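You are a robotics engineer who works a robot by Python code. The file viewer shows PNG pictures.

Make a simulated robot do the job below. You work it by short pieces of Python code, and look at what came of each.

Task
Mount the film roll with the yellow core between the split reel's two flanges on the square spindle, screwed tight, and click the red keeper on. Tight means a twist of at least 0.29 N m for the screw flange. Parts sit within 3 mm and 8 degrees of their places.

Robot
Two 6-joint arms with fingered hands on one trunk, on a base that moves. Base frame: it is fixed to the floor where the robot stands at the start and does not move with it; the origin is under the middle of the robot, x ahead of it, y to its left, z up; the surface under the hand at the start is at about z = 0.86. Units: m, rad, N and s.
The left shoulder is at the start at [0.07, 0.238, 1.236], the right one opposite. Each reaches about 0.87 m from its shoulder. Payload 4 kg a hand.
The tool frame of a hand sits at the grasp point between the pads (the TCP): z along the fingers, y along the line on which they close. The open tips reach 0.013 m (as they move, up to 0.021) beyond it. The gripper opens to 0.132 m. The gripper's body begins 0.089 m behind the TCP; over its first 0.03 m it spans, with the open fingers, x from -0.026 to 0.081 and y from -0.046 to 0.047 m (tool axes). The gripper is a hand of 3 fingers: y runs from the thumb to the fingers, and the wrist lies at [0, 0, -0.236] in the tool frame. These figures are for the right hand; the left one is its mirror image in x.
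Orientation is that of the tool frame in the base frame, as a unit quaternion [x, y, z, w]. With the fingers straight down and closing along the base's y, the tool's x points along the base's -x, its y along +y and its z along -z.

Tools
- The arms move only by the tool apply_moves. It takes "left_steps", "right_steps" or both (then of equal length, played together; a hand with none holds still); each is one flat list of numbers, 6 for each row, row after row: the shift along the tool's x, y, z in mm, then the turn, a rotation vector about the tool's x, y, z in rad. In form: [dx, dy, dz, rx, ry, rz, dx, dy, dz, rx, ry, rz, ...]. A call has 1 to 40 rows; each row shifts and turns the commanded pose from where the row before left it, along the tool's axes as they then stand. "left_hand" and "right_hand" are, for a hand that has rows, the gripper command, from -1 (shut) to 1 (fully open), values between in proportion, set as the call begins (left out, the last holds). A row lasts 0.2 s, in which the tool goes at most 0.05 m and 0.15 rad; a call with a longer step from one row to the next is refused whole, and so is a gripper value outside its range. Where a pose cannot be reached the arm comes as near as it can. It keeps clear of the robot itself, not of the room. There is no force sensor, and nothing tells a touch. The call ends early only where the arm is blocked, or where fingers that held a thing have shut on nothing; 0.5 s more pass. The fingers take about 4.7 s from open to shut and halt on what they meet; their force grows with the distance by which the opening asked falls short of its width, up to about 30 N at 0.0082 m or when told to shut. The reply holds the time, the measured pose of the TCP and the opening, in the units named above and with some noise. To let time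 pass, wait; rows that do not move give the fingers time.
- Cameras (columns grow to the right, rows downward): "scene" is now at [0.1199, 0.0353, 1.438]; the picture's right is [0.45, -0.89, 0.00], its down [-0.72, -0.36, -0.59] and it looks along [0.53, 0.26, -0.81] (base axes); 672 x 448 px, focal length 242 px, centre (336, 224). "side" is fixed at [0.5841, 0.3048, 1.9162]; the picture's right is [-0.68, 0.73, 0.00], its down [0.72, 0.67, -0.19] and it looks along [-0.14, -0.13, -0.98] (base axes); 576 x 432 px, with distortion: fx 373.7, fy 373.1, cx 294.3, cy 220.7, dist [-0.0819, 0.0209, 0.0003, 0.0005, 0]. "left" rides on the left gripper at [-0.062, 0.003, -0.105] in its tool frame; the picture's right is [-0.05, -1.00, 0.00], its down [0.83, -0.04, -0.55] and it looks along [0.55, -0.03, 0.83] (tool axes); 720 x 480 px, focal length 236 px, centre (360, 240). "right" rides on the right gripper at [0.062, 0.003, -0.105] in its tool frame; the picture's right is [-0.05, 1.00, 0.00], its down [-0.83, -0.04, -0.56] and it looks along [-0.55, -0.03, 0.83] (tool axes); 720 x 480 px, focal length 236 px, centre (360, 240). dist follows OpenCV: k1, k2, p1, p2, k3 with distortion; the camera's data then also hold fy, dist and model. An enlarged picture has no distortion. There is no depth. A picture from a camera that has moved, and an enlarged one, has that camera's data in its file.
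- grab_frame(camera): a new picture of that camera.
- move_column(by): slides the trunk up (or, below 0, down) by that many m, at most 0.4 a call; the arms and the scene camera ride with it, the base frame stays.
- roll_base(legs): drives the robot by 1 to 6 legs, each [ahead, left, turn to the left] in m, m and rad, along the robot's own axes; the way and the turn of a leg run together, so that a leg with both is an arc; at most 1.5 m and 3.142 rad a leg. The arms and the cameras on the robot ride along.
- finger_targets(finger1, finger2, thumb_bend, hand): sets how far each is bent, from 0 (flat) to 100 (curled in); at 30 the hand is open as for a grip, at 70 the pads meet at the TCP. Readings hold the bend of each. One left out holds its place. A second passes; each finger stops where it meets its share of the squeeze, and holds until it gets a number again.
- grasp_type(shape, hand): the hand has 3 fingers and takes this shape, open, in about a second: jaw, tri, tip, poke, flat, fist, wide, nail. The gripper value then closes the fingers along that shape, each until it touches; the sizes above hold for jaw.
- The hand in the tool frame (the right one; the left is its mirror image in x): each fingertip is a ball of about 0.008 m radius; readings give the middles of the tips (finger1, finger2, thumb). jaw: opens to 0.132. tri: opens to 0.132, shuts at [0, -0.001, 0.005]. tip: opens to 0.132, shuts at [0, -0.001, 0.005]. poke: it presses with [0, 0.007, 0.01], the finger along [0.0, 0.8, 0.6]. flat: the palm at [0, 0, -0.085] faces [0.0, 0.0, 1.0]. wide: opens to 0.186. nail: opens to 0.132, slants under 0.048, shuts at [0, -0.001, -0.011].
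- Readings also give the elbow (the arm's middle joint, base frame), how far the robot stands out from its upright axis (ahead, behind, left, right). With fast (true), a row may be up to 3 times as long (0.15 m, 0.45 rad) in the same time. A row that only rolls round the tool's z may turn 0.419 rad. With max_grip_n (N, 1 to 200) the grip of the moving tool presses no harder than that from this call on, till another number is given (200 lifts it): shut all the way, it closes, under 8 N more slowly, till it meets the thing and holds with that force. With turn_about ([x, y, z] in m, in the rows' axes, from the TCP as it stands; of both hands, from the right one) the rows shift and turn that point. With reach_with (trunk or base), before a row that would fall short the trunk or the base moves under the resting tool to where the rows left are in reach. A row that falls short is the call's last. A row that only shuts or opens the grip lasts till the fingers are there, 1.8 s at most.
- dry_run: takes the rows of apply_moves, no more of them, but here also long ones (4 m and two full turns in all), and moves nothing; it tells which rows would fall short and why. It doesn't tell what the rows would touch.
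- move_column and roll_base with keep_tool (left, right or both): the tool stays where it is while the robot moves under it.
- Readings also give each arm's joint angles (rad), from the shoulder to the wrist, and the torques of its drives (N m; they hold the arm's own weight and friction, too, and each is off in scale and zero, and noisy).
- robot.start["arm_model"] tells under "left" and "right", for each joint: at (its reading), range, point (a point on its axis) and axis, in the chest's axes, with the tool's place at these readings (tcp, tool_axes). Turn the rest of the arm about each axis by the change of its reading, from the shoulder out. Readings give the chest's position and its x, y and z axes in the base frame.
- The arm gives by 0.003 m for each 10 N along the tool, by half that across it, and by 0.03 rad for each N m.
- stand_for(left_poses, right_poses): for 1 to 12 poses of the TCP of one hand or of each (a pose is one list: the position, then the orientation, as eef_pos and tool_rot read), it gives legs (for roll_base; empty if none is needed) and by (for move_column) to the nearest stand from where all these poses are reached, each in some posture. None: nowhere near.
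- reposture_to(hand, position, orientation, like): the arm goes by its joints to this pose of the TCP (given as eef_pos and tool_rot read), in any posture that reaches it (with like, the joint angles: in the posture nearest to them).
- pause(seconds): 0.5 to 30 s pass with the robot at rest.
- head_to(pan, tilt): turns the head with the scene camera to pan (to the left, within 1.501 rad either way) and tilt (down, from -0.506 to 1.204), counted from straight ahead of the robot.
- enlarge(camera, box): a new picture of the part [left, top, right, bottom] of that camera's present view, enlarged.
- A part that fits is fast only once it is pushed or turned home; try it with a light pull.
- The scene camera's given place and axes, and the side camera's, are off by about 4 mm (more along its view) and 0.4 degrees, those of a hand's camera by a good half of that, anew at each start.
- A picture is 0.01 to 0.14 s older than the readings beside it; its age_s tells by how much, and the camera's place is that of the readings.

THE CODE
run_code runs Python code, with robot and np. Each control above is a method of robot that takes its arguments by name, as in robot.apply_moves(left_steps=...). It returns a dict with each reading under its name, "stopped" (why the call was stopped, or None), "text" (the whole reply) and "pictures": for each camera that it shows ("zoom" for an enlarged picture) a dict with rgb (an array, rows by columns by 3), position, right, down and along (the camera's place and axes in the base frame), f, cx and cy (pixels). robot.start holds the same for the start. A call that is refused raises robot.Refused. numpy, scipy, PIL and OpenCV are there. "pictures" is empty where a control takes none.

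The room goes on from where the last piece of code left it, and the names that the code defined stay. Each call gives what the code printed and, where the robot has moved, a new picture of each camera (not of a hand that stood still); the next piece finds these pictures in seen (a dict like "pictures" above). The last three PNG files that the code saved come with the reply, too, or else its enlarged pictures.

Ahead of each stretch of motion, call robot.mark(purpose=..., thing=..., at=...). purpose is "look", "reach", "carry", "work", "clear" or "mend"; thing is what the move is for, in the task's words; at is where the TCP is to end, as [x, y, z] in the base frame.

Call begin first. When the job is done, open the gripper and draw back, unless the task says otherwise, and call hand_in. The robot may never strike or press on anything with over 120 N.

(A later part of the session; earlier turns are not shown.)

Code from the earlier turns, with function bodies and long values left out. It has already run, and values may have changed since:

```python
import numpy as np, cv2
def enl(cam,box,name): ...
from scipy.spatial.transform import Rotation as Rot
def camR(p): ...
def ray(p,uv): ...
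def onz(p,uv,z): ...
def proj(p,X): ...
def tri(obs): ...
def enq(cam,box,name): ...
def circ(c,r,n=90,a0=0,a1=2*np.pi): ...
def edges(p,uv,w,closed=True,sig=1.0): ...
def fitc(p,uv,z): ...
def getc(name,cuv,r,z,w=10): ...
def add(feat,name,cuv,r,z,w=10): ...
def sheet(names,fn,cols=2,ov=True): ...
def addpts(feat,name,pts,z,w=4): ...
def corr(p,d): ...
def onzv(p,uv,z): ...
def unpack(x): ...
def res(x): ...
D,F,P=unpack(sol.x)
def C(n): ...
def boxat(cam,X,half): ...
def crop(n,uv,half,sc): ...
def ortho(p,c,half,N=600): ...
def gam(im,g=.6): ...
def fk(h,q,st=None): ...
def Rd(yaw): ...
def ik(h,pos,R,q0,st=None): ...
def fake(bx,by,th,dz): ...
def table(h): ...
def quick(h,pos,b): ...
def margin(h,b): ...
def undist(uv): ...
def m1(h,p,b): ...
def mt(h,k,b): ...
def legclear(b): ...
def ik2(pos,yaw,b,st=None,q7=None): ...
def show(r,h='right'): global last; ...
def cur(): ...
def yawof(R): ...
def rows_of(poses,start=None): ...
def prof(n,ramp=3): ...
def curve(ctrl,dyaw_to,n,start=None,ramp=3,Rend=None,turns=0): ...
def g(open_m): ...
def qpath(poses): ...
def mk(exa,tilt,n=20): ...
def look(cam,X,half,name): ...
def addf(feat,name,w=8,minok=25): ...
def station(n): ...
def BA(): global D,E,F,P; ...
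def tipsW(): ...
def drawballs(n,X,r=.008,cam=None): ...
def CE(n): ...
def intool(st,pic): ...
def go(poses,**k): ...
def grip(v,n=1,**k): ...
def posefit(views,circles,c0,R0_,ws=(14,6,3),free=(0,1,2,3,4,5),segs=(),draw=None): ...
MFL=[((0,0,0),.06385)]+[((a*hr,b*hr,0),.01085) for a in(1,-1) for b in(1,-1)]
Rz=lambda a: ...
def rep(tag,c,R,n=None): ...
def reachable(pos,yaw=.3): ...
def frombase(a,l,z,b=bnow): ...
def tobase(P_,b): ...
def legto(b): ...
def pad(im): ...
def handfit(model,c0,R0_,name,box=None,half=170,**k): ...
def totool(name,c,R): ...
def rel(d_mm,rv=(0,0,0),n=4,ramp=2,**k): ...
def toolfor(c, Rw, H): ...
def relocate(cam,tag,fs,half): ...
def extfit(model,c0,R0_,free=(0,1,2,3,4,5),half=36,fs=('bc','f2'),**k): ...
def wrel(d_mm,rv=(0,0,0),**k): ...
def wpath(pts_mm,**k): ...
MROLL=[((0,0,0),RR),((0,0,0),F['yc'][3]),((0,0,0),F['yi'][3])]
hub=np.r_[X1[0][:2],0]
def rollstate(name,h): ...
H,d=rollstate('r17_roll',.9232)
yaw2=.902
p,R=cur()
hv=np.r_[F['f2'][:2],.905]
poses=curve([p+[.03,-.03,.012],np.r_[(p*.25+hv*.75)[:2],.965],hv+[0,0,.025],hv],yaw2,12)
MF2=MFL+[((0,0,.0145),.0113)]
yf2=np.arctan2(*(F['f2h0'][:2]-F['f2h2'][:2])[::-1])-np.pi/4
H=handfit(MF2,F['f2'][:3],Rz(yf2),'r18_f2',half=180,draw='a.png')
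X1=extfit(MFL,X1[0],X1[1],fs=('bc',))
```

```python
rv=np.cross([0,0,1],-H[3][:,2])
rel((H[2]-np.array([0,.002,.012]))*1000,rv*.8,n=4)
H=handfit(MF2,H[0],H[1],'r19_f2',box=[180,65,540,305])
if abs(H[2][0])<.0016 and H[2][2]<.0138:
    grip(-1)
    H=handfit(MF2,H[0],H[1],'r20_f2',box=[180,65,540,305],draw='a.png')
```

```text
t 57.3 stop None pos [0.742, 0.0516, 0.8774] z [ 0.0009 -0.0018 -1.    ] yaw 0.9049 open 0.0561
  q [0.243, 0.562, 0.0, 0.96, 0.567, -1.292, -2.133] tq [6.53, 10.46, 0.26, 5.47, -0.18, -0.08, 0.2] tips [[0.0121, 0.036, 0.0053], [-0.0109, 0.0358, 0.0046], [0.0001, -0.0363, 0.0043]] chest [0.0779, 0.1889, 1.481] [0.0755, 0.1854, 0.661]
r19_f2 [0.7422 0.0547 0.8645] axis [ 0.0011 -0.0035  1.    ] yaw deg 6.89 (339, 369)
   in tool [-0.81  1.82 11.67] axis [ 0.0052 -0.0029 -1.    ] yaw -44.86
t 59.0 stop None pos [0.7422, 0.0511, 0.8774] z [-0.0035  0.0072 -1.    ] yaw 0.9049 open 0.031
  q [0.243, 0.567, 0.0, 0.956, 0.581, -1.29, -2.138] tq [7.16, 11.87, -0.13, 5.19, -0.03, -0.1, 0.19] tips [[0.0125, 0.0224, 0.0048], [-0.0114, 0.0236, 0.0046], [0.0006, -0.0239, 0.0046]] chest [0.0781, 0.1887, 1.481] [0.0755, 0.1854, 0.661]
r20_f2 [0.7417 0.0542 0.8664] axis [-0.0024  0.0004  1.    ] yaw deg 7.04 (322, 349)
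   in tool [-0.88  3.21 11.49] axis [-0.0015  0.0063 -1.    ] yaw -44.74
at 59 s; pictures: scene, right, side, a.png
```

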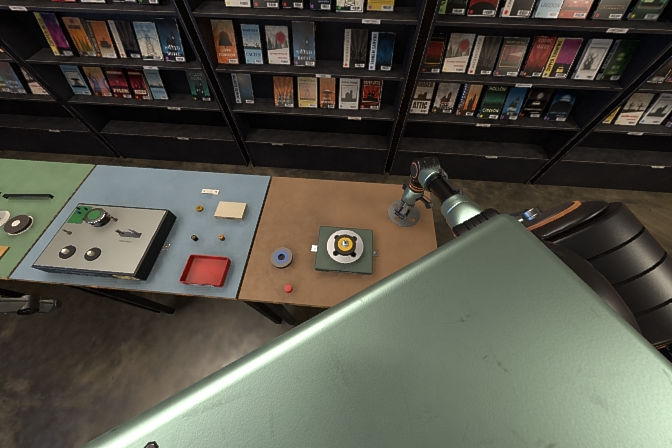

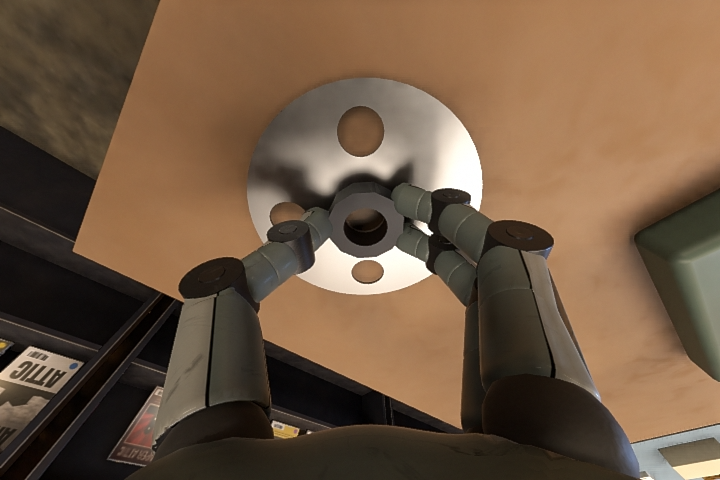

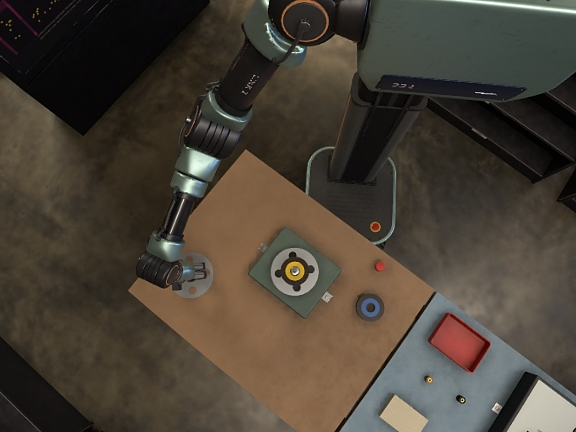

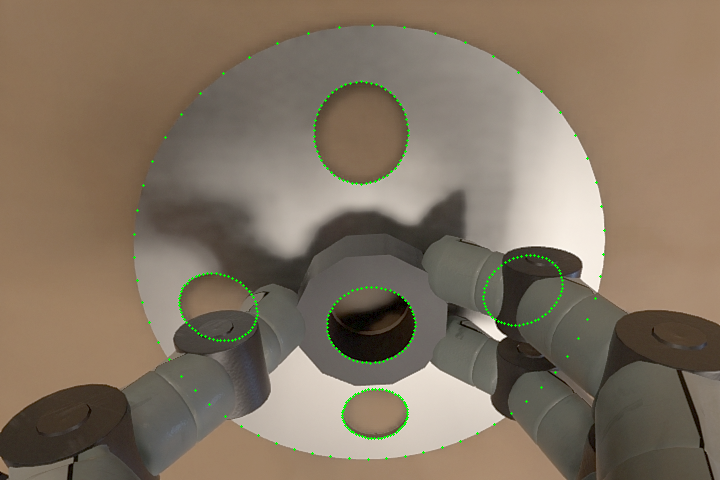

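```python
hub=np.r_[X1[0][:2],0]; p,R=cur()
Rt=Rd(1.88)@Rot.from_rotvec([-.003,0,0]).as_matrix()
pt=hub+[0,0,.9395]-Rt@H[2]; top=pt+[0,0,.027]
poses=[(p+[0,0,.004],R),(p+[0,0,.012],R)]
poses+=curve([p+[0,0,.06],np.r_[(p*.6+pt*.4)[:2],.988],np.r_[pt[:2],.99],top],0,16,start=poses[-1],Rend=Rt,ramp=3)
poses+=[(top+[0,0,-d],Rt) for d in(.006,.014,.022,.027)]
print(np.array([a for a,_ in poses])[::2]); print(qpath(poses)[-1])
robot.mark(purpose='carry',thing='screw flange',at=[float(pt[0]),float(pt[1]),.944])
r=go(poses)
H=handfit(MF2,hub+[0,0,.9395],Rt@H[3],'r21_f2',box=[180,65,540,305],draw='a.png')
X=extfit(MFL,H[0],H[1],fs=('bc',))
```

```text
[[0.7422 0.0511 0.8814]
 [0.742  0.0513 0.8953]
 [0.7333 0.0605 0.9296]
 [0.706  0.0894 0.9602]
 [0.6733 0.1241 0.9769]
 [0.6391 0.1602 0.9858]
 [0.6044 0.1969 0.989 ]
 [0.5697 0.2337 0.9883]
 [0.5446 0.2602 0.9823]
 [0.5422 0.2628 0.972 ]
 [0.5422 0.2628 0.956 ]]
[-0.0048 -0.0348  0.      1.7538 -0.0359 -1.7525 -2.7913  0.    ]
t 64.5 stop None pos [0.5432, 0.2645, 0.9496] z [ 0.0009 -0.0056 -1.    ] yaw 1.879 open 0.031
  q [-0.003, -0.03, 0.0, 1.751, -0.033, -1.747, -2.789] tq [5.59, 0.05, -0.09, 7.05, -0.07, -0.12, 0.2] tips [[0.0126, 0.0223, 0.0051], [-0.0114, 0.0236, 0.0046], [-0.0006, -0.023, 0.0041]] chest [0.0771, 0.1906, 1.4806] [0.0755, 0.1854, 0.661]
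r21_f2 [0.5411 0.2634 0.9376] axis [-0.0202  0.0075  0.9998] yaw deg 62.9 (308, 327)
   in tool [-0.79  3.23 11.34] axis [-0.0078  0.0157 -0.9998] yaw -44.73
s20 ['bc'] [ 0.     -0.      0.      0.0001  0.0002 -0.    ]
ext [0.5414 0.2655 0.9377] axis [-0.0184  0.0043  0.9998] yaw deg 62.94 (409, 517)
   off spindle mm [ 2.93  2.66 32.63]
   side only [ 2.95  2.74 32.63] (184, 208)
at 64 s; pictures: scene, right, side, a.png, e.png
```

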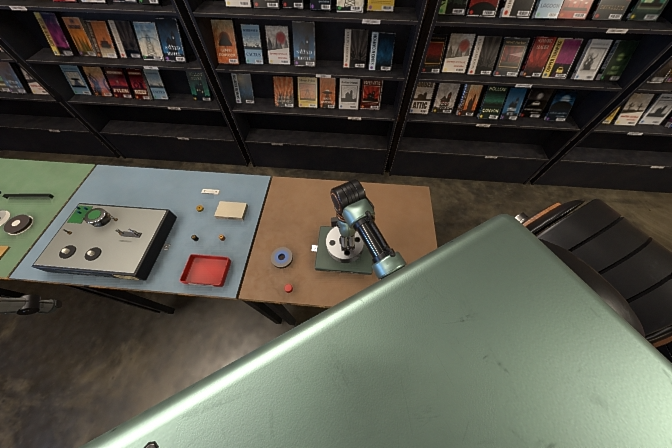

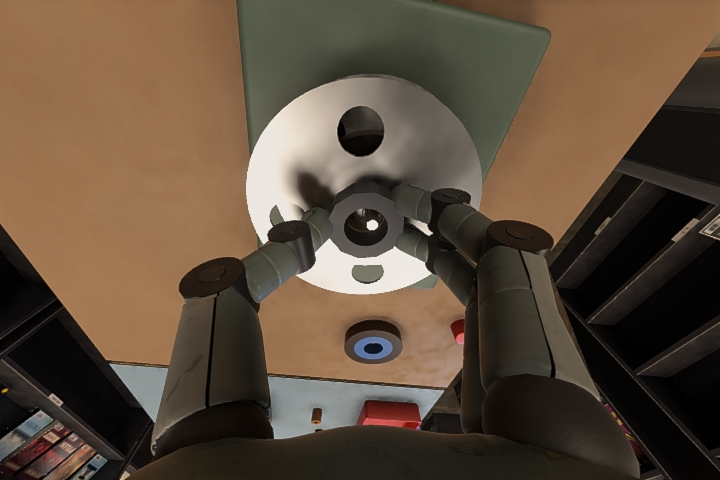

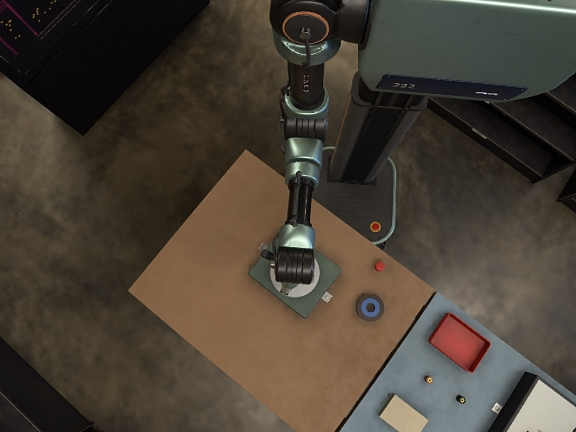

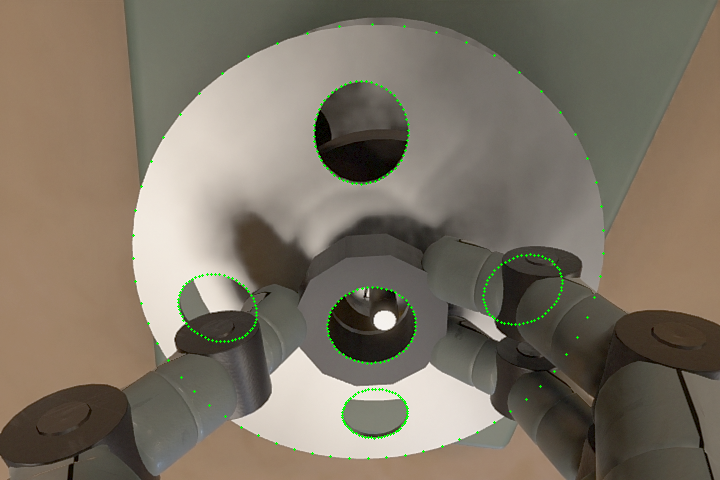

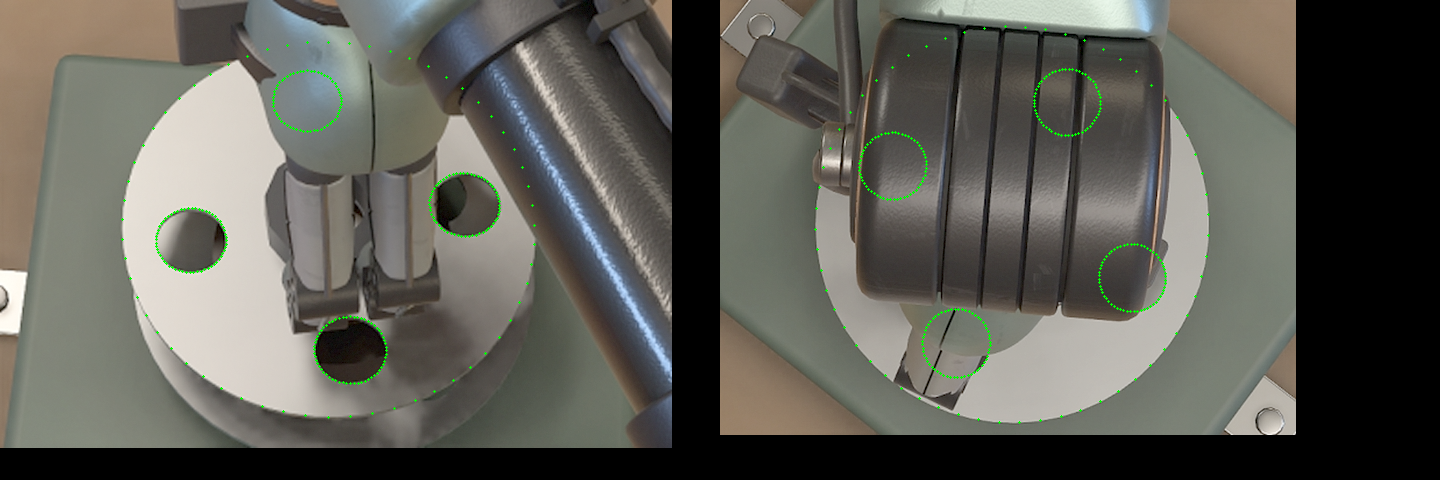

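```python
d=(hub-X[0])[:2]*1000
wrel([d[0]+.2,d[1],-.8],[.004,.018,0],n=2,flat=True)
X=extfit(MFL,hub+[0,0,X[0][2]-.0008],Rz(np.radians(62.9)),fs=('bc',)); print('off hub',(X[0]-hub)[:2]*1000)
```

```text
t 65.4 stop None pos [0.5417, 0.2601, 0.9485] z [-0.0188  0.0014 -0.9998] yaw 1.8774 open 0.031
  q [-0.007, -0.014, 0.0, 1.751, -0.003, -1.758, -2.784] tq [5.08, 0.79, -0.08, 6.92, -0.04, -0.09, 0.09] tips [[0.0126, 0.0223, 0.0051], [-0.0114, 0.0236, 0.0046], [-0.0006, -0.023, 0.0041]] chest [0.0772, 0.1905, 1.4806] [0.0755, 0.1854, 0.661]
s21 ['bc'] [ 0.      0.      0.     -0.      0.0003 -0.    ]
ext [0.5385 0.2621 0.9364] axis [0.0024 0.0012 1.    ] yaw deg 62.99 (397, 513)
   off spindle mm [ 0.08 -0.74 31.34]
   side only [ 0.16 -0.6  31.34] (182, 203)
off hub [-0.3046 -0.4842]
at 65 s; pictures: scene, right, side, e.png
```

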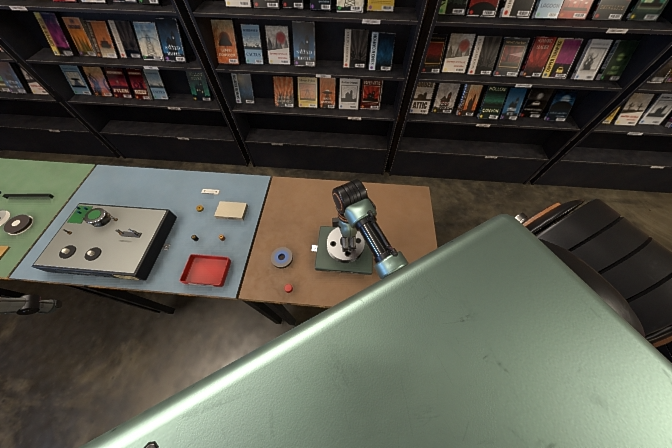

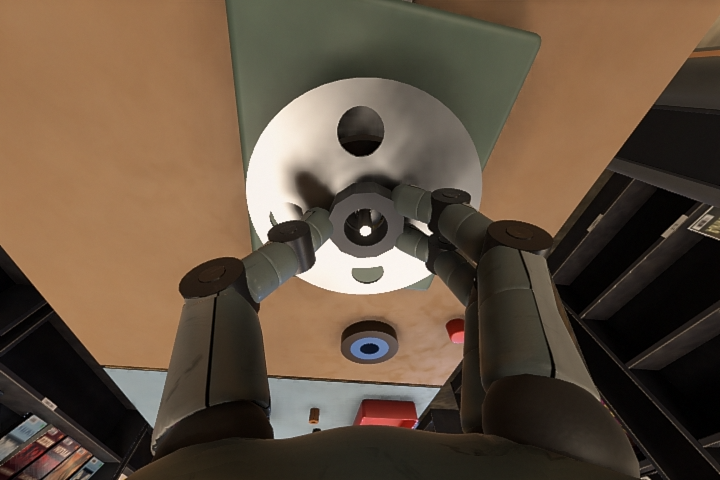

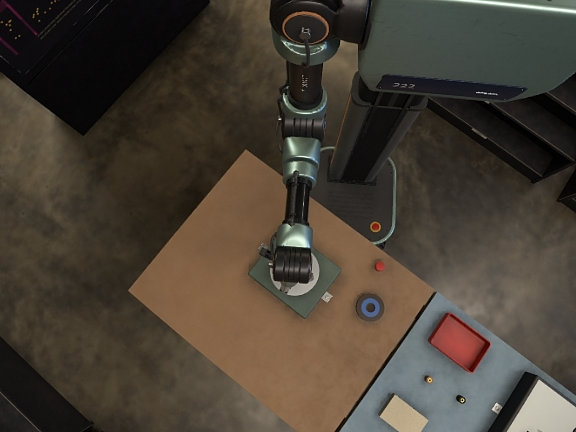

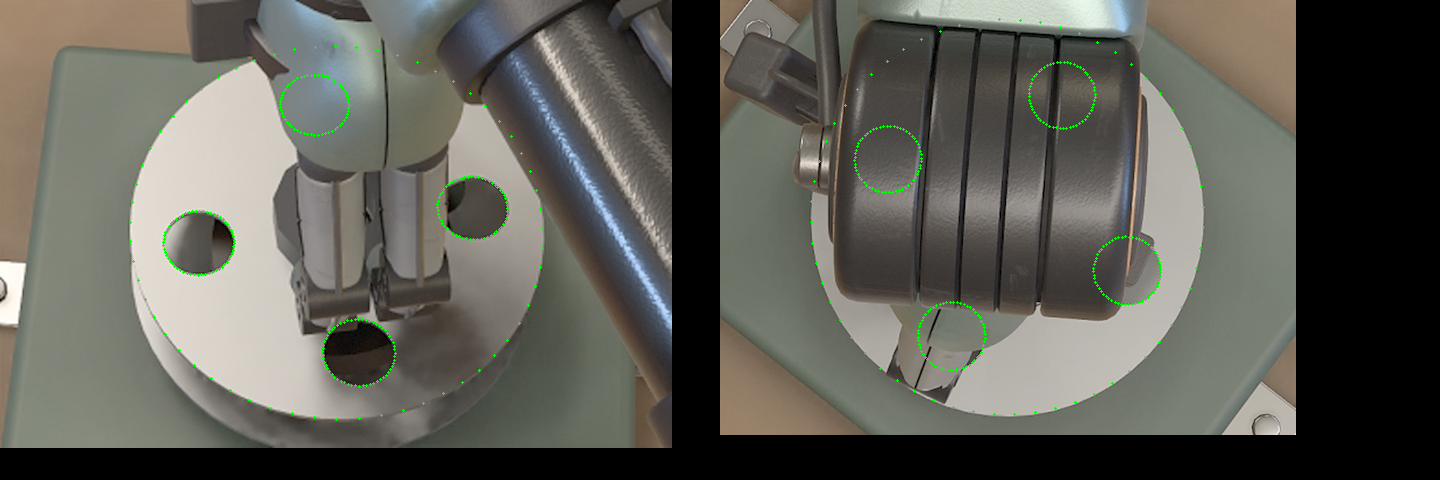

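```python
ax=-H[3][:,2]; Rf=Rd(yawof(cur()[1]))
rel(ax*4.5+Rf.T@np.array([.25,.25,0]),n=3)
def f2state(z,yaw,tag):
    Hh=handfit(MF2,cur()[0]+cur()[1]@H[2],cur()[1]@H[3] if yaw is None else Rz(yaw),tag,box=[180,65,540,305],draw='a.png')
    X=extfit(MFL,hub+[0,0,Hh[0][2]],Rz(np.arctan2(Hh[1][1,0],Hh[1][0,0])),fs=('bc',),ws=(8,4,2)); return Hh,X
H,X=f2state(None,None,'r22_f2')
```

```text
t 66.5 stop None pos [0.5416, 0.2605, 0.943] z [-0.0184 -0.0014 -0.9998] yaw 1.8774 open 0.031
  q [-0.009, -0.017, 0.0, 1.737, -0.005, -1.74, -2.784] tq [5.5, 0.99, 0.51, 8.22, -0.09, -0.14, 0.16] tips [[0.0126, 0.0223, 0.0051], [-0.0114, 0.0236, 0.0046], [-0.0006, -0.023, 0.0041]] chest [0.0775, 0.1908, 1.4805] [0.0756, 0.1854, 0.661]
r22_f2 [0.5386 0.261  0.9318] axis [-0.0007  0.0035  1.    ] yaw deg 62.9 (315, 335)
   in tool [-0.79  3.17 11.38] axis [-0.0069  0.0169 -0.9998] yaw -44.74
s22 ['bc'] [ 0.      0.      0.     -0.0001  0.0002 -0.    ]
ext [0.5381 0.2628 0.9312] axis [0.0003 0.0037 1.    ] yaw deg 62.89 (438, 484)
   off spindle mm [-0.38 -0.13 26.1 ]
   side only [-0.35 -0.03 26.1 ] (189, 209)
at 66 s; pictures: scene, right, side, a.png, e.png
```

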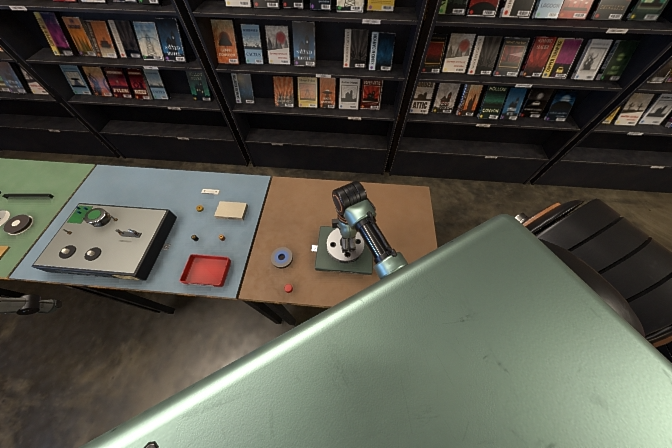

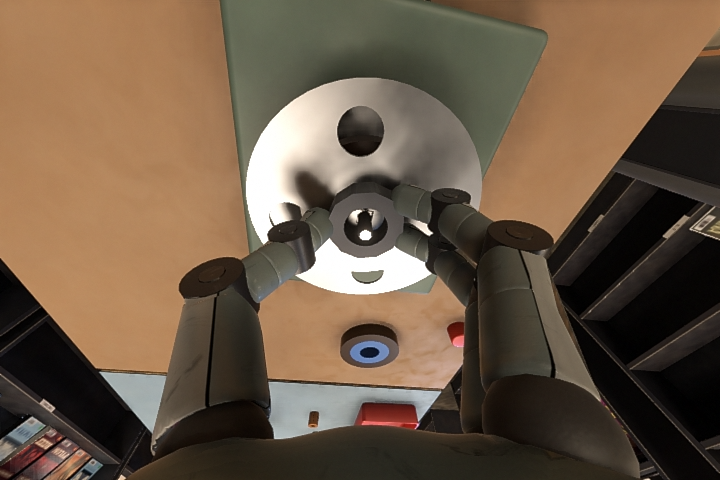

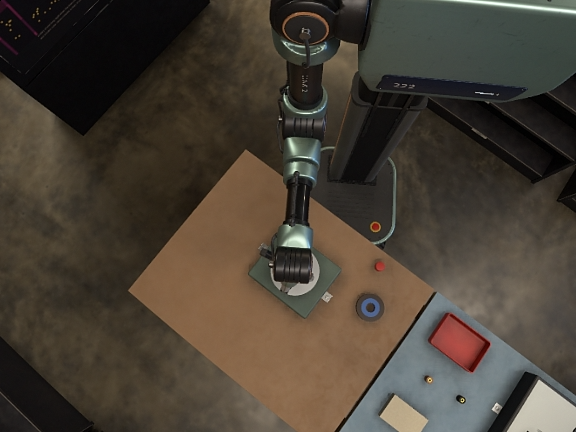

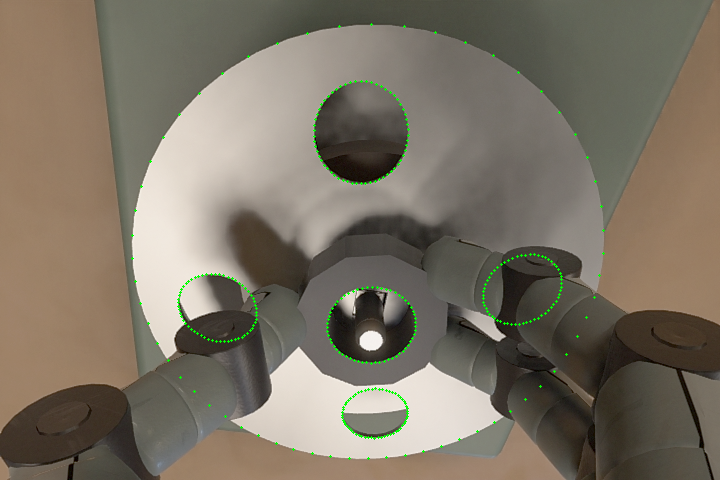

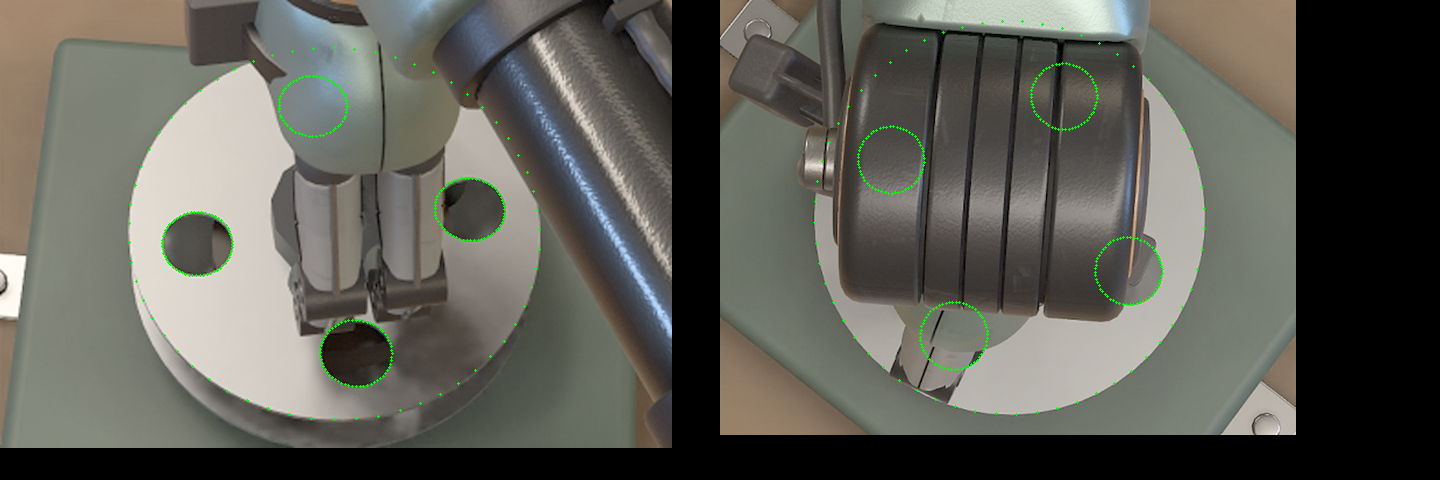

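```python
ax=-H[3][:,2]
rel(ax*3.2+Rf.T@np.array([.4,0,0]),n=2)
H,X=f2state(None,None,'r23_f2')
```

```text
t 67.1 stop None pos [0.5415, 0.2607, 0.9436] z [-0.0184 -0.0014 -0.9998] yaw 1.8774 open 0.031
  q [-0.003, -0.017, 0.0, 1.728, -0.007, -1.737, -2.784] tq [6.05, -0.48, 0.4, 6.22, 0.11, 0.26, 0.13] tips [[0.0126, 0.0223, 0.0051], [-0.0114, 0.0236, 0.0046], [-0.0006, -0.023, 0.0041]] chest [0.0766, 0.1903, 1.4807] [0.0755, 0.1854, 0.661]
r23_f2 [0.538  0.2615 0.9306] axis [ 0.0018 -0.0038  1.    ] yaw deg 62.8 (318, 330)
   in tool [-0.76  3.3  11.13] axis [-0.0012  0.0161 -0.9999] yaw -44.75
s23 ['bc'] [ 0.     -0.      0.      0.      0.0002 -0.    ]
ext [0.5387 0.2633 0.931 ] axis [ 0.0011 -0.002   1.    ] yaw deg 62.93 (434, 468)
   off spindle mm [ 0.23  0.38 25.92]
   side only [ 0.26  0.47 25.92] (178, 198)
at 67 s; pictures: scene, side, a.png, e.png
```

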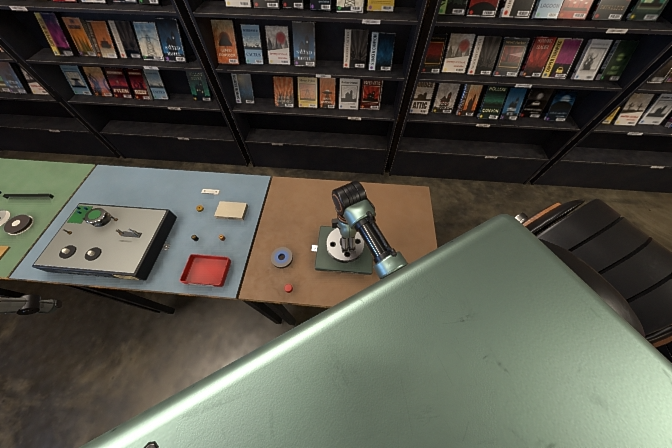

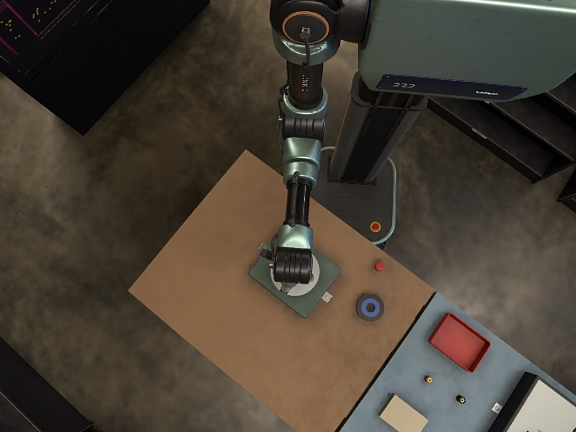

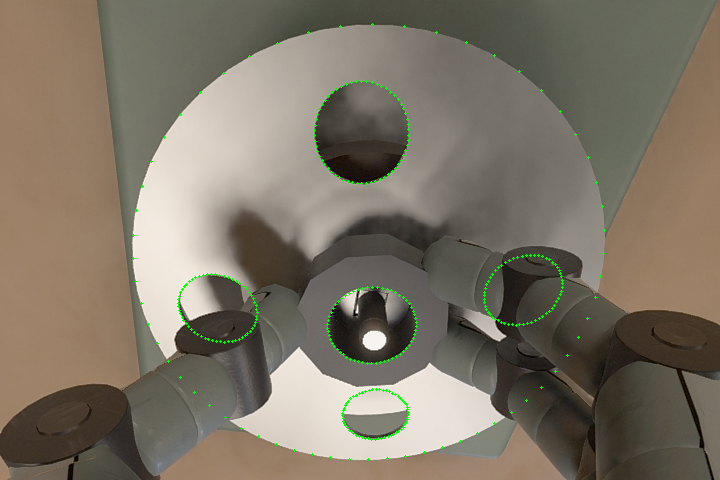

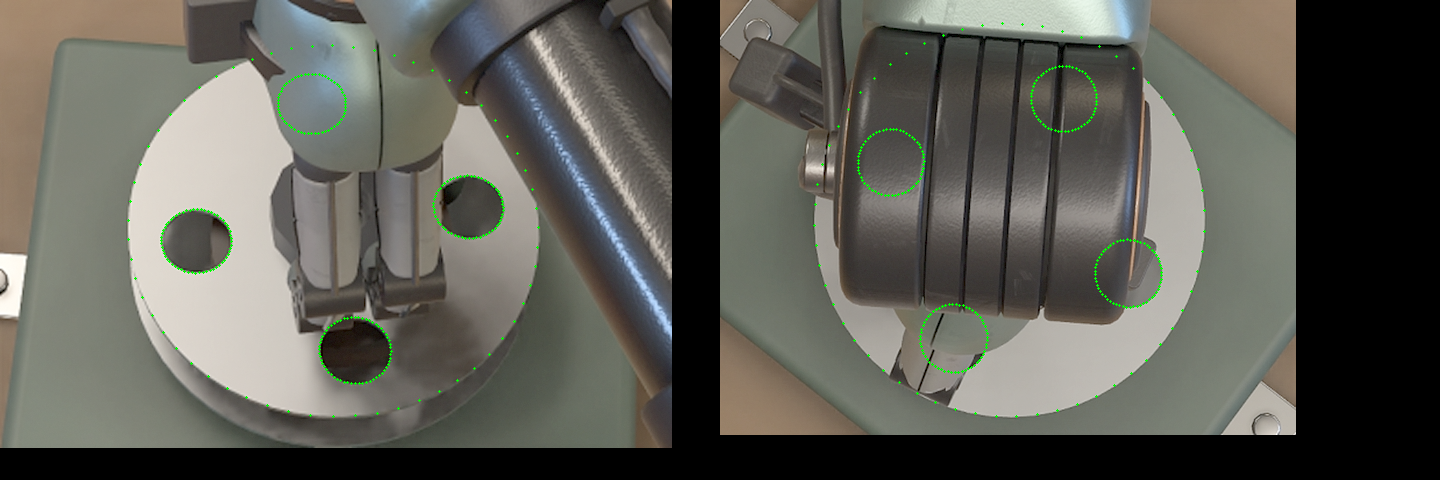

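```python
BIAS=np.array([0,.00168,0])
robot.mark(purpose='work',thing='screw flange',at=[.539,.262,.9372])
ax=np.array([.004,-.016,1]); ax/=np.linalg.norm(ax); piv=(H[2]-BIAS).tolist()
rows=[]
for a in np.diff(np.r_[0,prof(11,2)])*1.5: rows+=[0,0,0]+list(map(float,ax*a))
print(robot.dry_run(right_steps=rows+[0,0,0,0,0,1.4]*3)['text'])
show(robot.apply_moves(right_steps=rows,turn_about=piv))
H,X=f2state(None,None,'r24_f2')
```

```text
every row is in reach
right fingertips at the last pose, as now bent (base frame): [[0.537, 0.237, 0.935], [0.517, 0.25, 0.936], [0.556, 0.279, 0.937]]
t 69.7 stop None pos [0.5384, 0.2598, 0.9427] z [-0.0007  0.0141 -0.9999] yaw 0.3803 open 0.0307
  q [-0.03, -0.016, 0.0, 1.754, -0.003, -1.717, -1.286] tq [4.38, 0.33, 0.27, 7.9, -0.33, 0.31, 0.28] tips [[0.0126, 0.0223, 0.0051], [-0.0114, 0.0236, 0.0046], [-0.0006, -0.023, 0.0041]] chest [0.0763, 0.1887, 1.4794] [0.0755, 0.1854, 0.661]
r24_f2 [0.5389 0.2629 0.9303] axis [-0.0002 -0.001   1.    ] yaw deg -22.62 (324, 338)
   in tool [-0.75  3.28 11.12] axis [-0.0001  0.0121 -0.9999] yaw -44.41
s24 ['bc'] [ 0.     -0.      0.      0.      0.0003 -0.    ]
ext [0.5385 0.2628 0.9308] axis [-0.0091 -0.0106  0.9999] yaw deg -22.38 (419, 458)
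   off spindle mm [ 0.04 -0.04 25.71]
   side only [ 0.05  0.04 25.71] (204, 224)
at 70 s; pictures: scene, right, side, a.png, e.png
```

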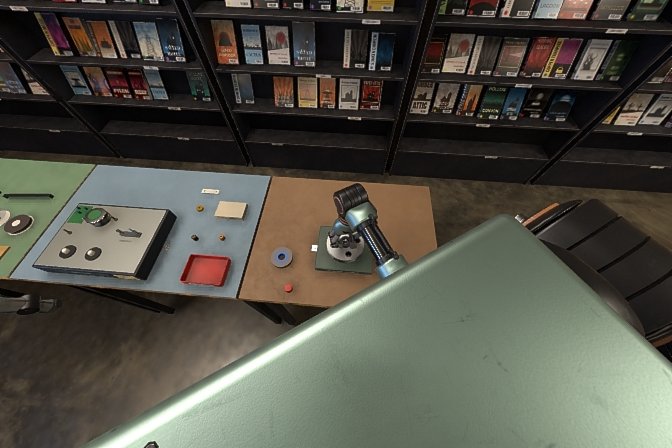

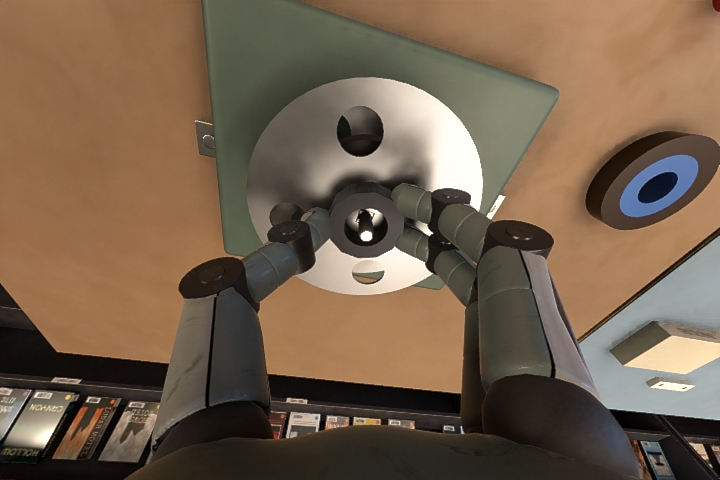

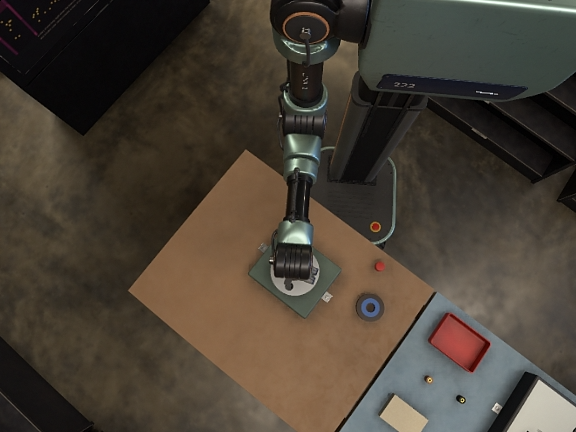

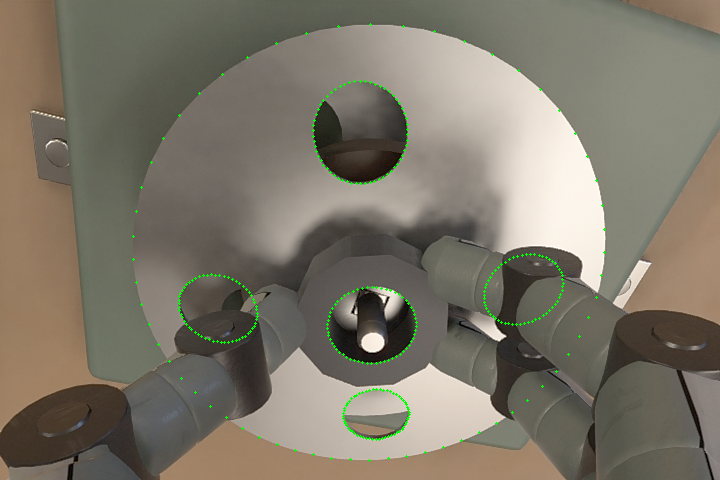

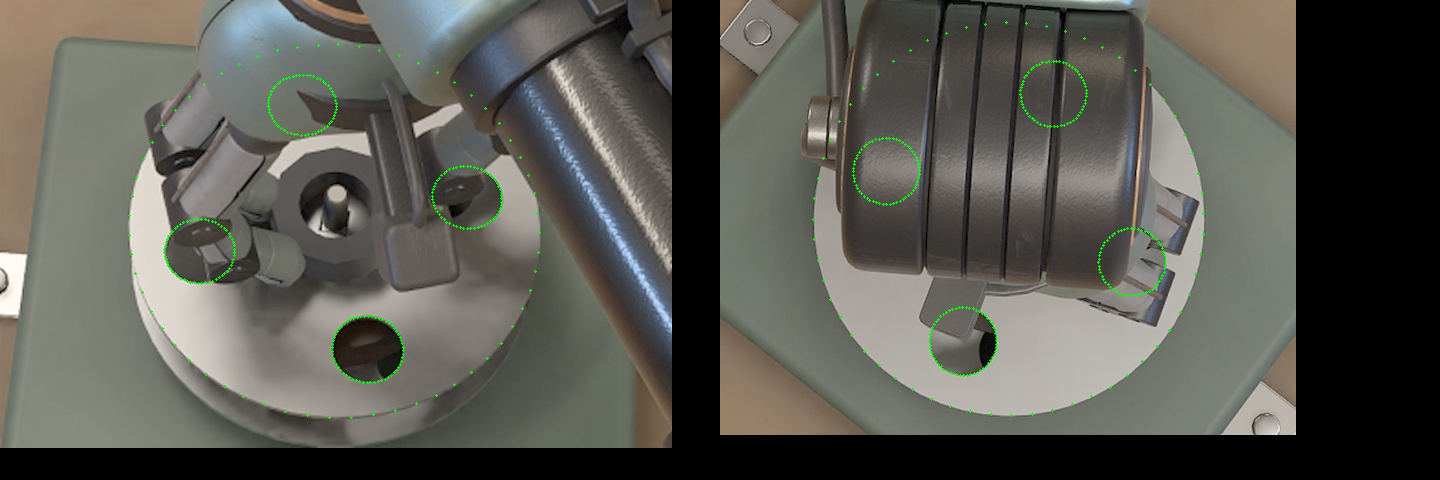

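```python
def screw(angle,dz,n,pre=None,piv=None):
    rows=[]
    if pre is not None: rows+=[0,0,0]+list(map(float,pre)); angle-=pre[2]
    for a in np.diff(np.r_[0,prof(n,1.6)]): rows+=[0,0,float(dz*a),0,0,float(angle*a)]
    r=robot.apply_moves(right_steps=rows,turn_about=(H[2]-BIAS).tolist() if piv is None else piv); show(r); return r
try: screw(2.6,.6,9,pre=[.012,.001,.13])
except robot.Refused as e: print('refused',e)
H,X=f2state(None,None,'r25_f2')
```

```text
t 72.0 stop None pos [0.5394, 0.2634, 0.9417] z [ 0.0027  0.008  -1.    ] yaw -2.2214 open 0.0312
  q [-0.026, -0.033, 0.0, 1.749, -0.028, -1.714, 1.311] tq [3.81, 1.34, 0.77, 6.69, -0.47, -0.24, 0.2] tips [[0.0126, 0.0223, 0.0051], [-0.0114, 0.0236, 0.0046], [-0.0006, -0.023, 0.0041]] chest [0.0756, 0.1903, 1.4809] [0.0756, 0.1854, 0.661]
r25_f2 [0.5414 0.2633 0.9291] axis [ 0.0013 -0.0011  1.    ] yaw deg -171.59 (320, 340)
   in tool [-0.86  3.22 11.11] axis [ 0.0089 -0.0003 -1.    ] yaw -44.36
s25 ['bc'] [ 0.      0.      0.     -0.      0.0002 -0.    ]
ext [0.5385 0.2628 0.9296] axis [ 0.0041 -0.0096  0.9999] yaw deg -171.37 (362, 431)
   off spindle mm [ 0.06 -0.05 24.45]
   side only [ 0.06  0.01 24.45] (178, 206)
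at 72 s; pictures: scene, right, side, a.png, e.png
```

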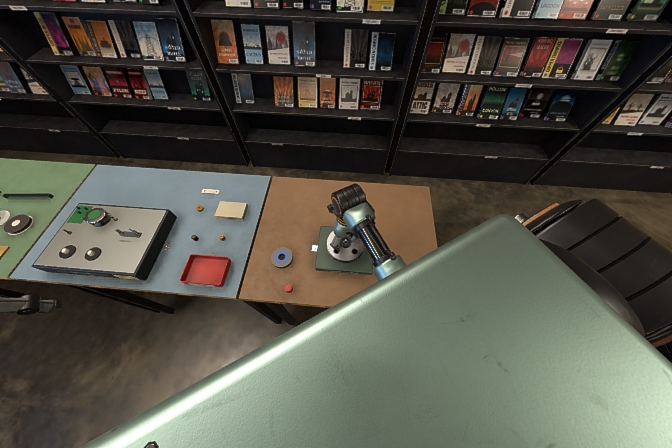

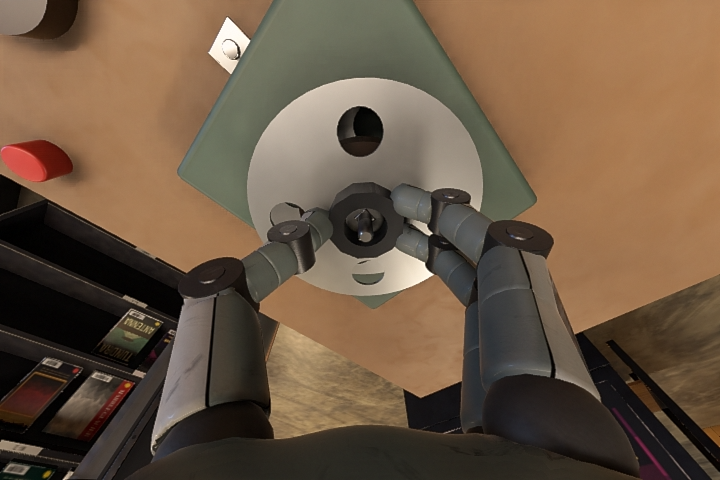

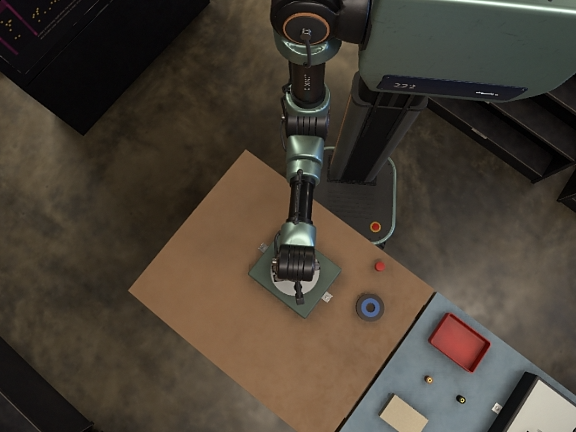

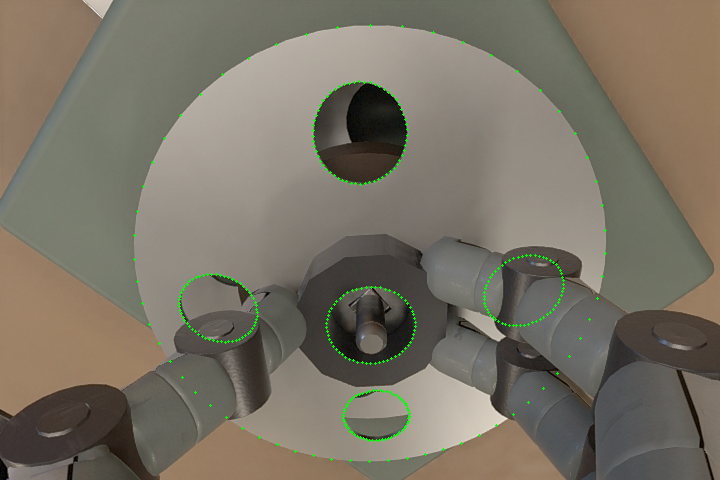

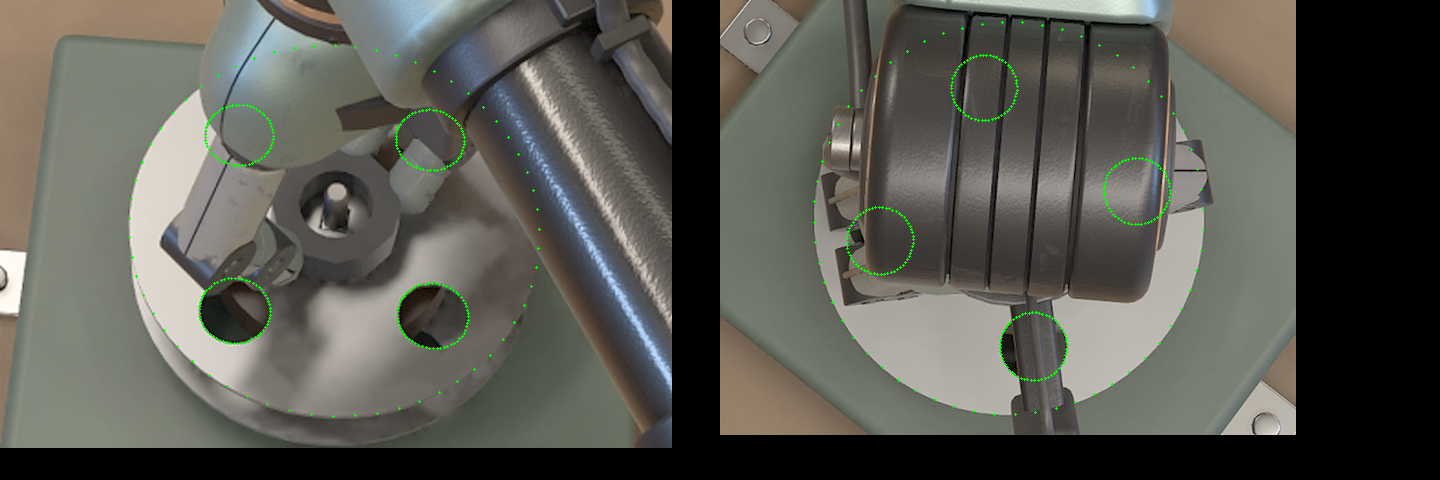

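```python
screw(1.56,0.0,5)
H,X=f2state(None,None,'r26_f2')
def windback(angle,lift,n):
    rows=[0,0,-lift,0,0,0]+[0.]*12
    for i,a in enumerate(np.diff(np.r_[0,prof(n,1.6)])): rows+=[0,0,(-1.5 if i==0 else 1.5 if i==n-1 else 0),0,0,float(-angle*a)]
    r=robot.apply_moves(right_steps=[float(a) for a in rows],right_hand=g(.050),turn_about=(H[2]-BIAS).tolist()); show(r)
yawF=np.arctan2(X[1][1,0],X[1][0,0])
windback(np.radians(330),1.5,15)
H2=handfit(MF2,X[0],Rz(yawF),'r27_f2',box=[180,65,540,305],draw='a.png')
X=extfit(MFL,X[0],Rz(yawF),fs=('bc',),ws=(8,4,2))
```

```text
t 73.3 stop None pos [0.5407, 0.2613, 0.941] z [ 0.0013  0.0038 -1.    ] yaw 2.4987 open 0.0311
  q [-0.019, -0.026, 0.0, 1.742, -0.023, -1.717, 2.875] tq [4.95, -1.28, 0.39, 6.02, -0.06, -0.43, 0.14] tips [[0.0127, 0.0205, 0.0038], [-0.0119, 0.023, 0.0045], [0.0003, -0.0228, 0.0033]] chest [0.0767, 0.1897, 1.4803] [0.0756, 0.1854, 0.661]
r26_f2 [0.5381 0.2604 0.9295] axis [-0.0003 -0.004   1.    ] yaw deg 98.9 (313, 344)
   in tool [-0.8   2.63 11.04] axis [-0.0005 -0.0028 -1.    ] yaw -44.38
s26 ['bc'] [ 0.      0.     -0.      0.      0.0003 -0.    ]
ext [0.5385 0.2628 0.9292] axis [ 0.0021 -0.0064  1.    ] yaw deg 98.9 (388, 426)
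   off spindle mm [ 0.03 -0.04 24.08]
   side only [ 0.04  0.03 24.08] (170, 190)
t 77.3 stop None pos [0.5409, 0.2611, 0.9412] z [-0.0028  0.0066 -1.    ] yaw 1.9795 open 0.05
  q [-0.017, -0.023, 0.0, 1.74, -0.016, -1.719, -2.887] tq [5.33, -0.61, 0.48, 6.42, -0.2, -0.1, 0.27] tips [[0.012, 0.0319, 0.0047], [-0.0118, 0.0337, 0.0044], [-0.0005, -0.0334, 0.0038]] chest [0.0762, 0.1897, 1.4803] [0.0755, 0.1854, 0.661]
r27_f2 [0.5386 0.2597 0.9287] axis [0.0019 0.001  1.    ] yaw deg 98.96 (334, 358)
   in tool [-0.43  3.21 11.25] axis [-0.0035 -0.0012 -1.    ] yaw -14.42
s27 ['bc'] [ 0.      0.     -0.     -0.      0.0003 -0.    ]
ext [0.5385 0.2628 0.9293] axis [ 0.0016 -0.0059  1.    ] yaw deg 98.96 (450, 480)
   off spindle mm [ 0.02 -0.04 24.17]
   side only [ 0.04  0.03 24.17] (203, 216)
at 77 s; pictures: scene, right, side, a.png, e.png
```

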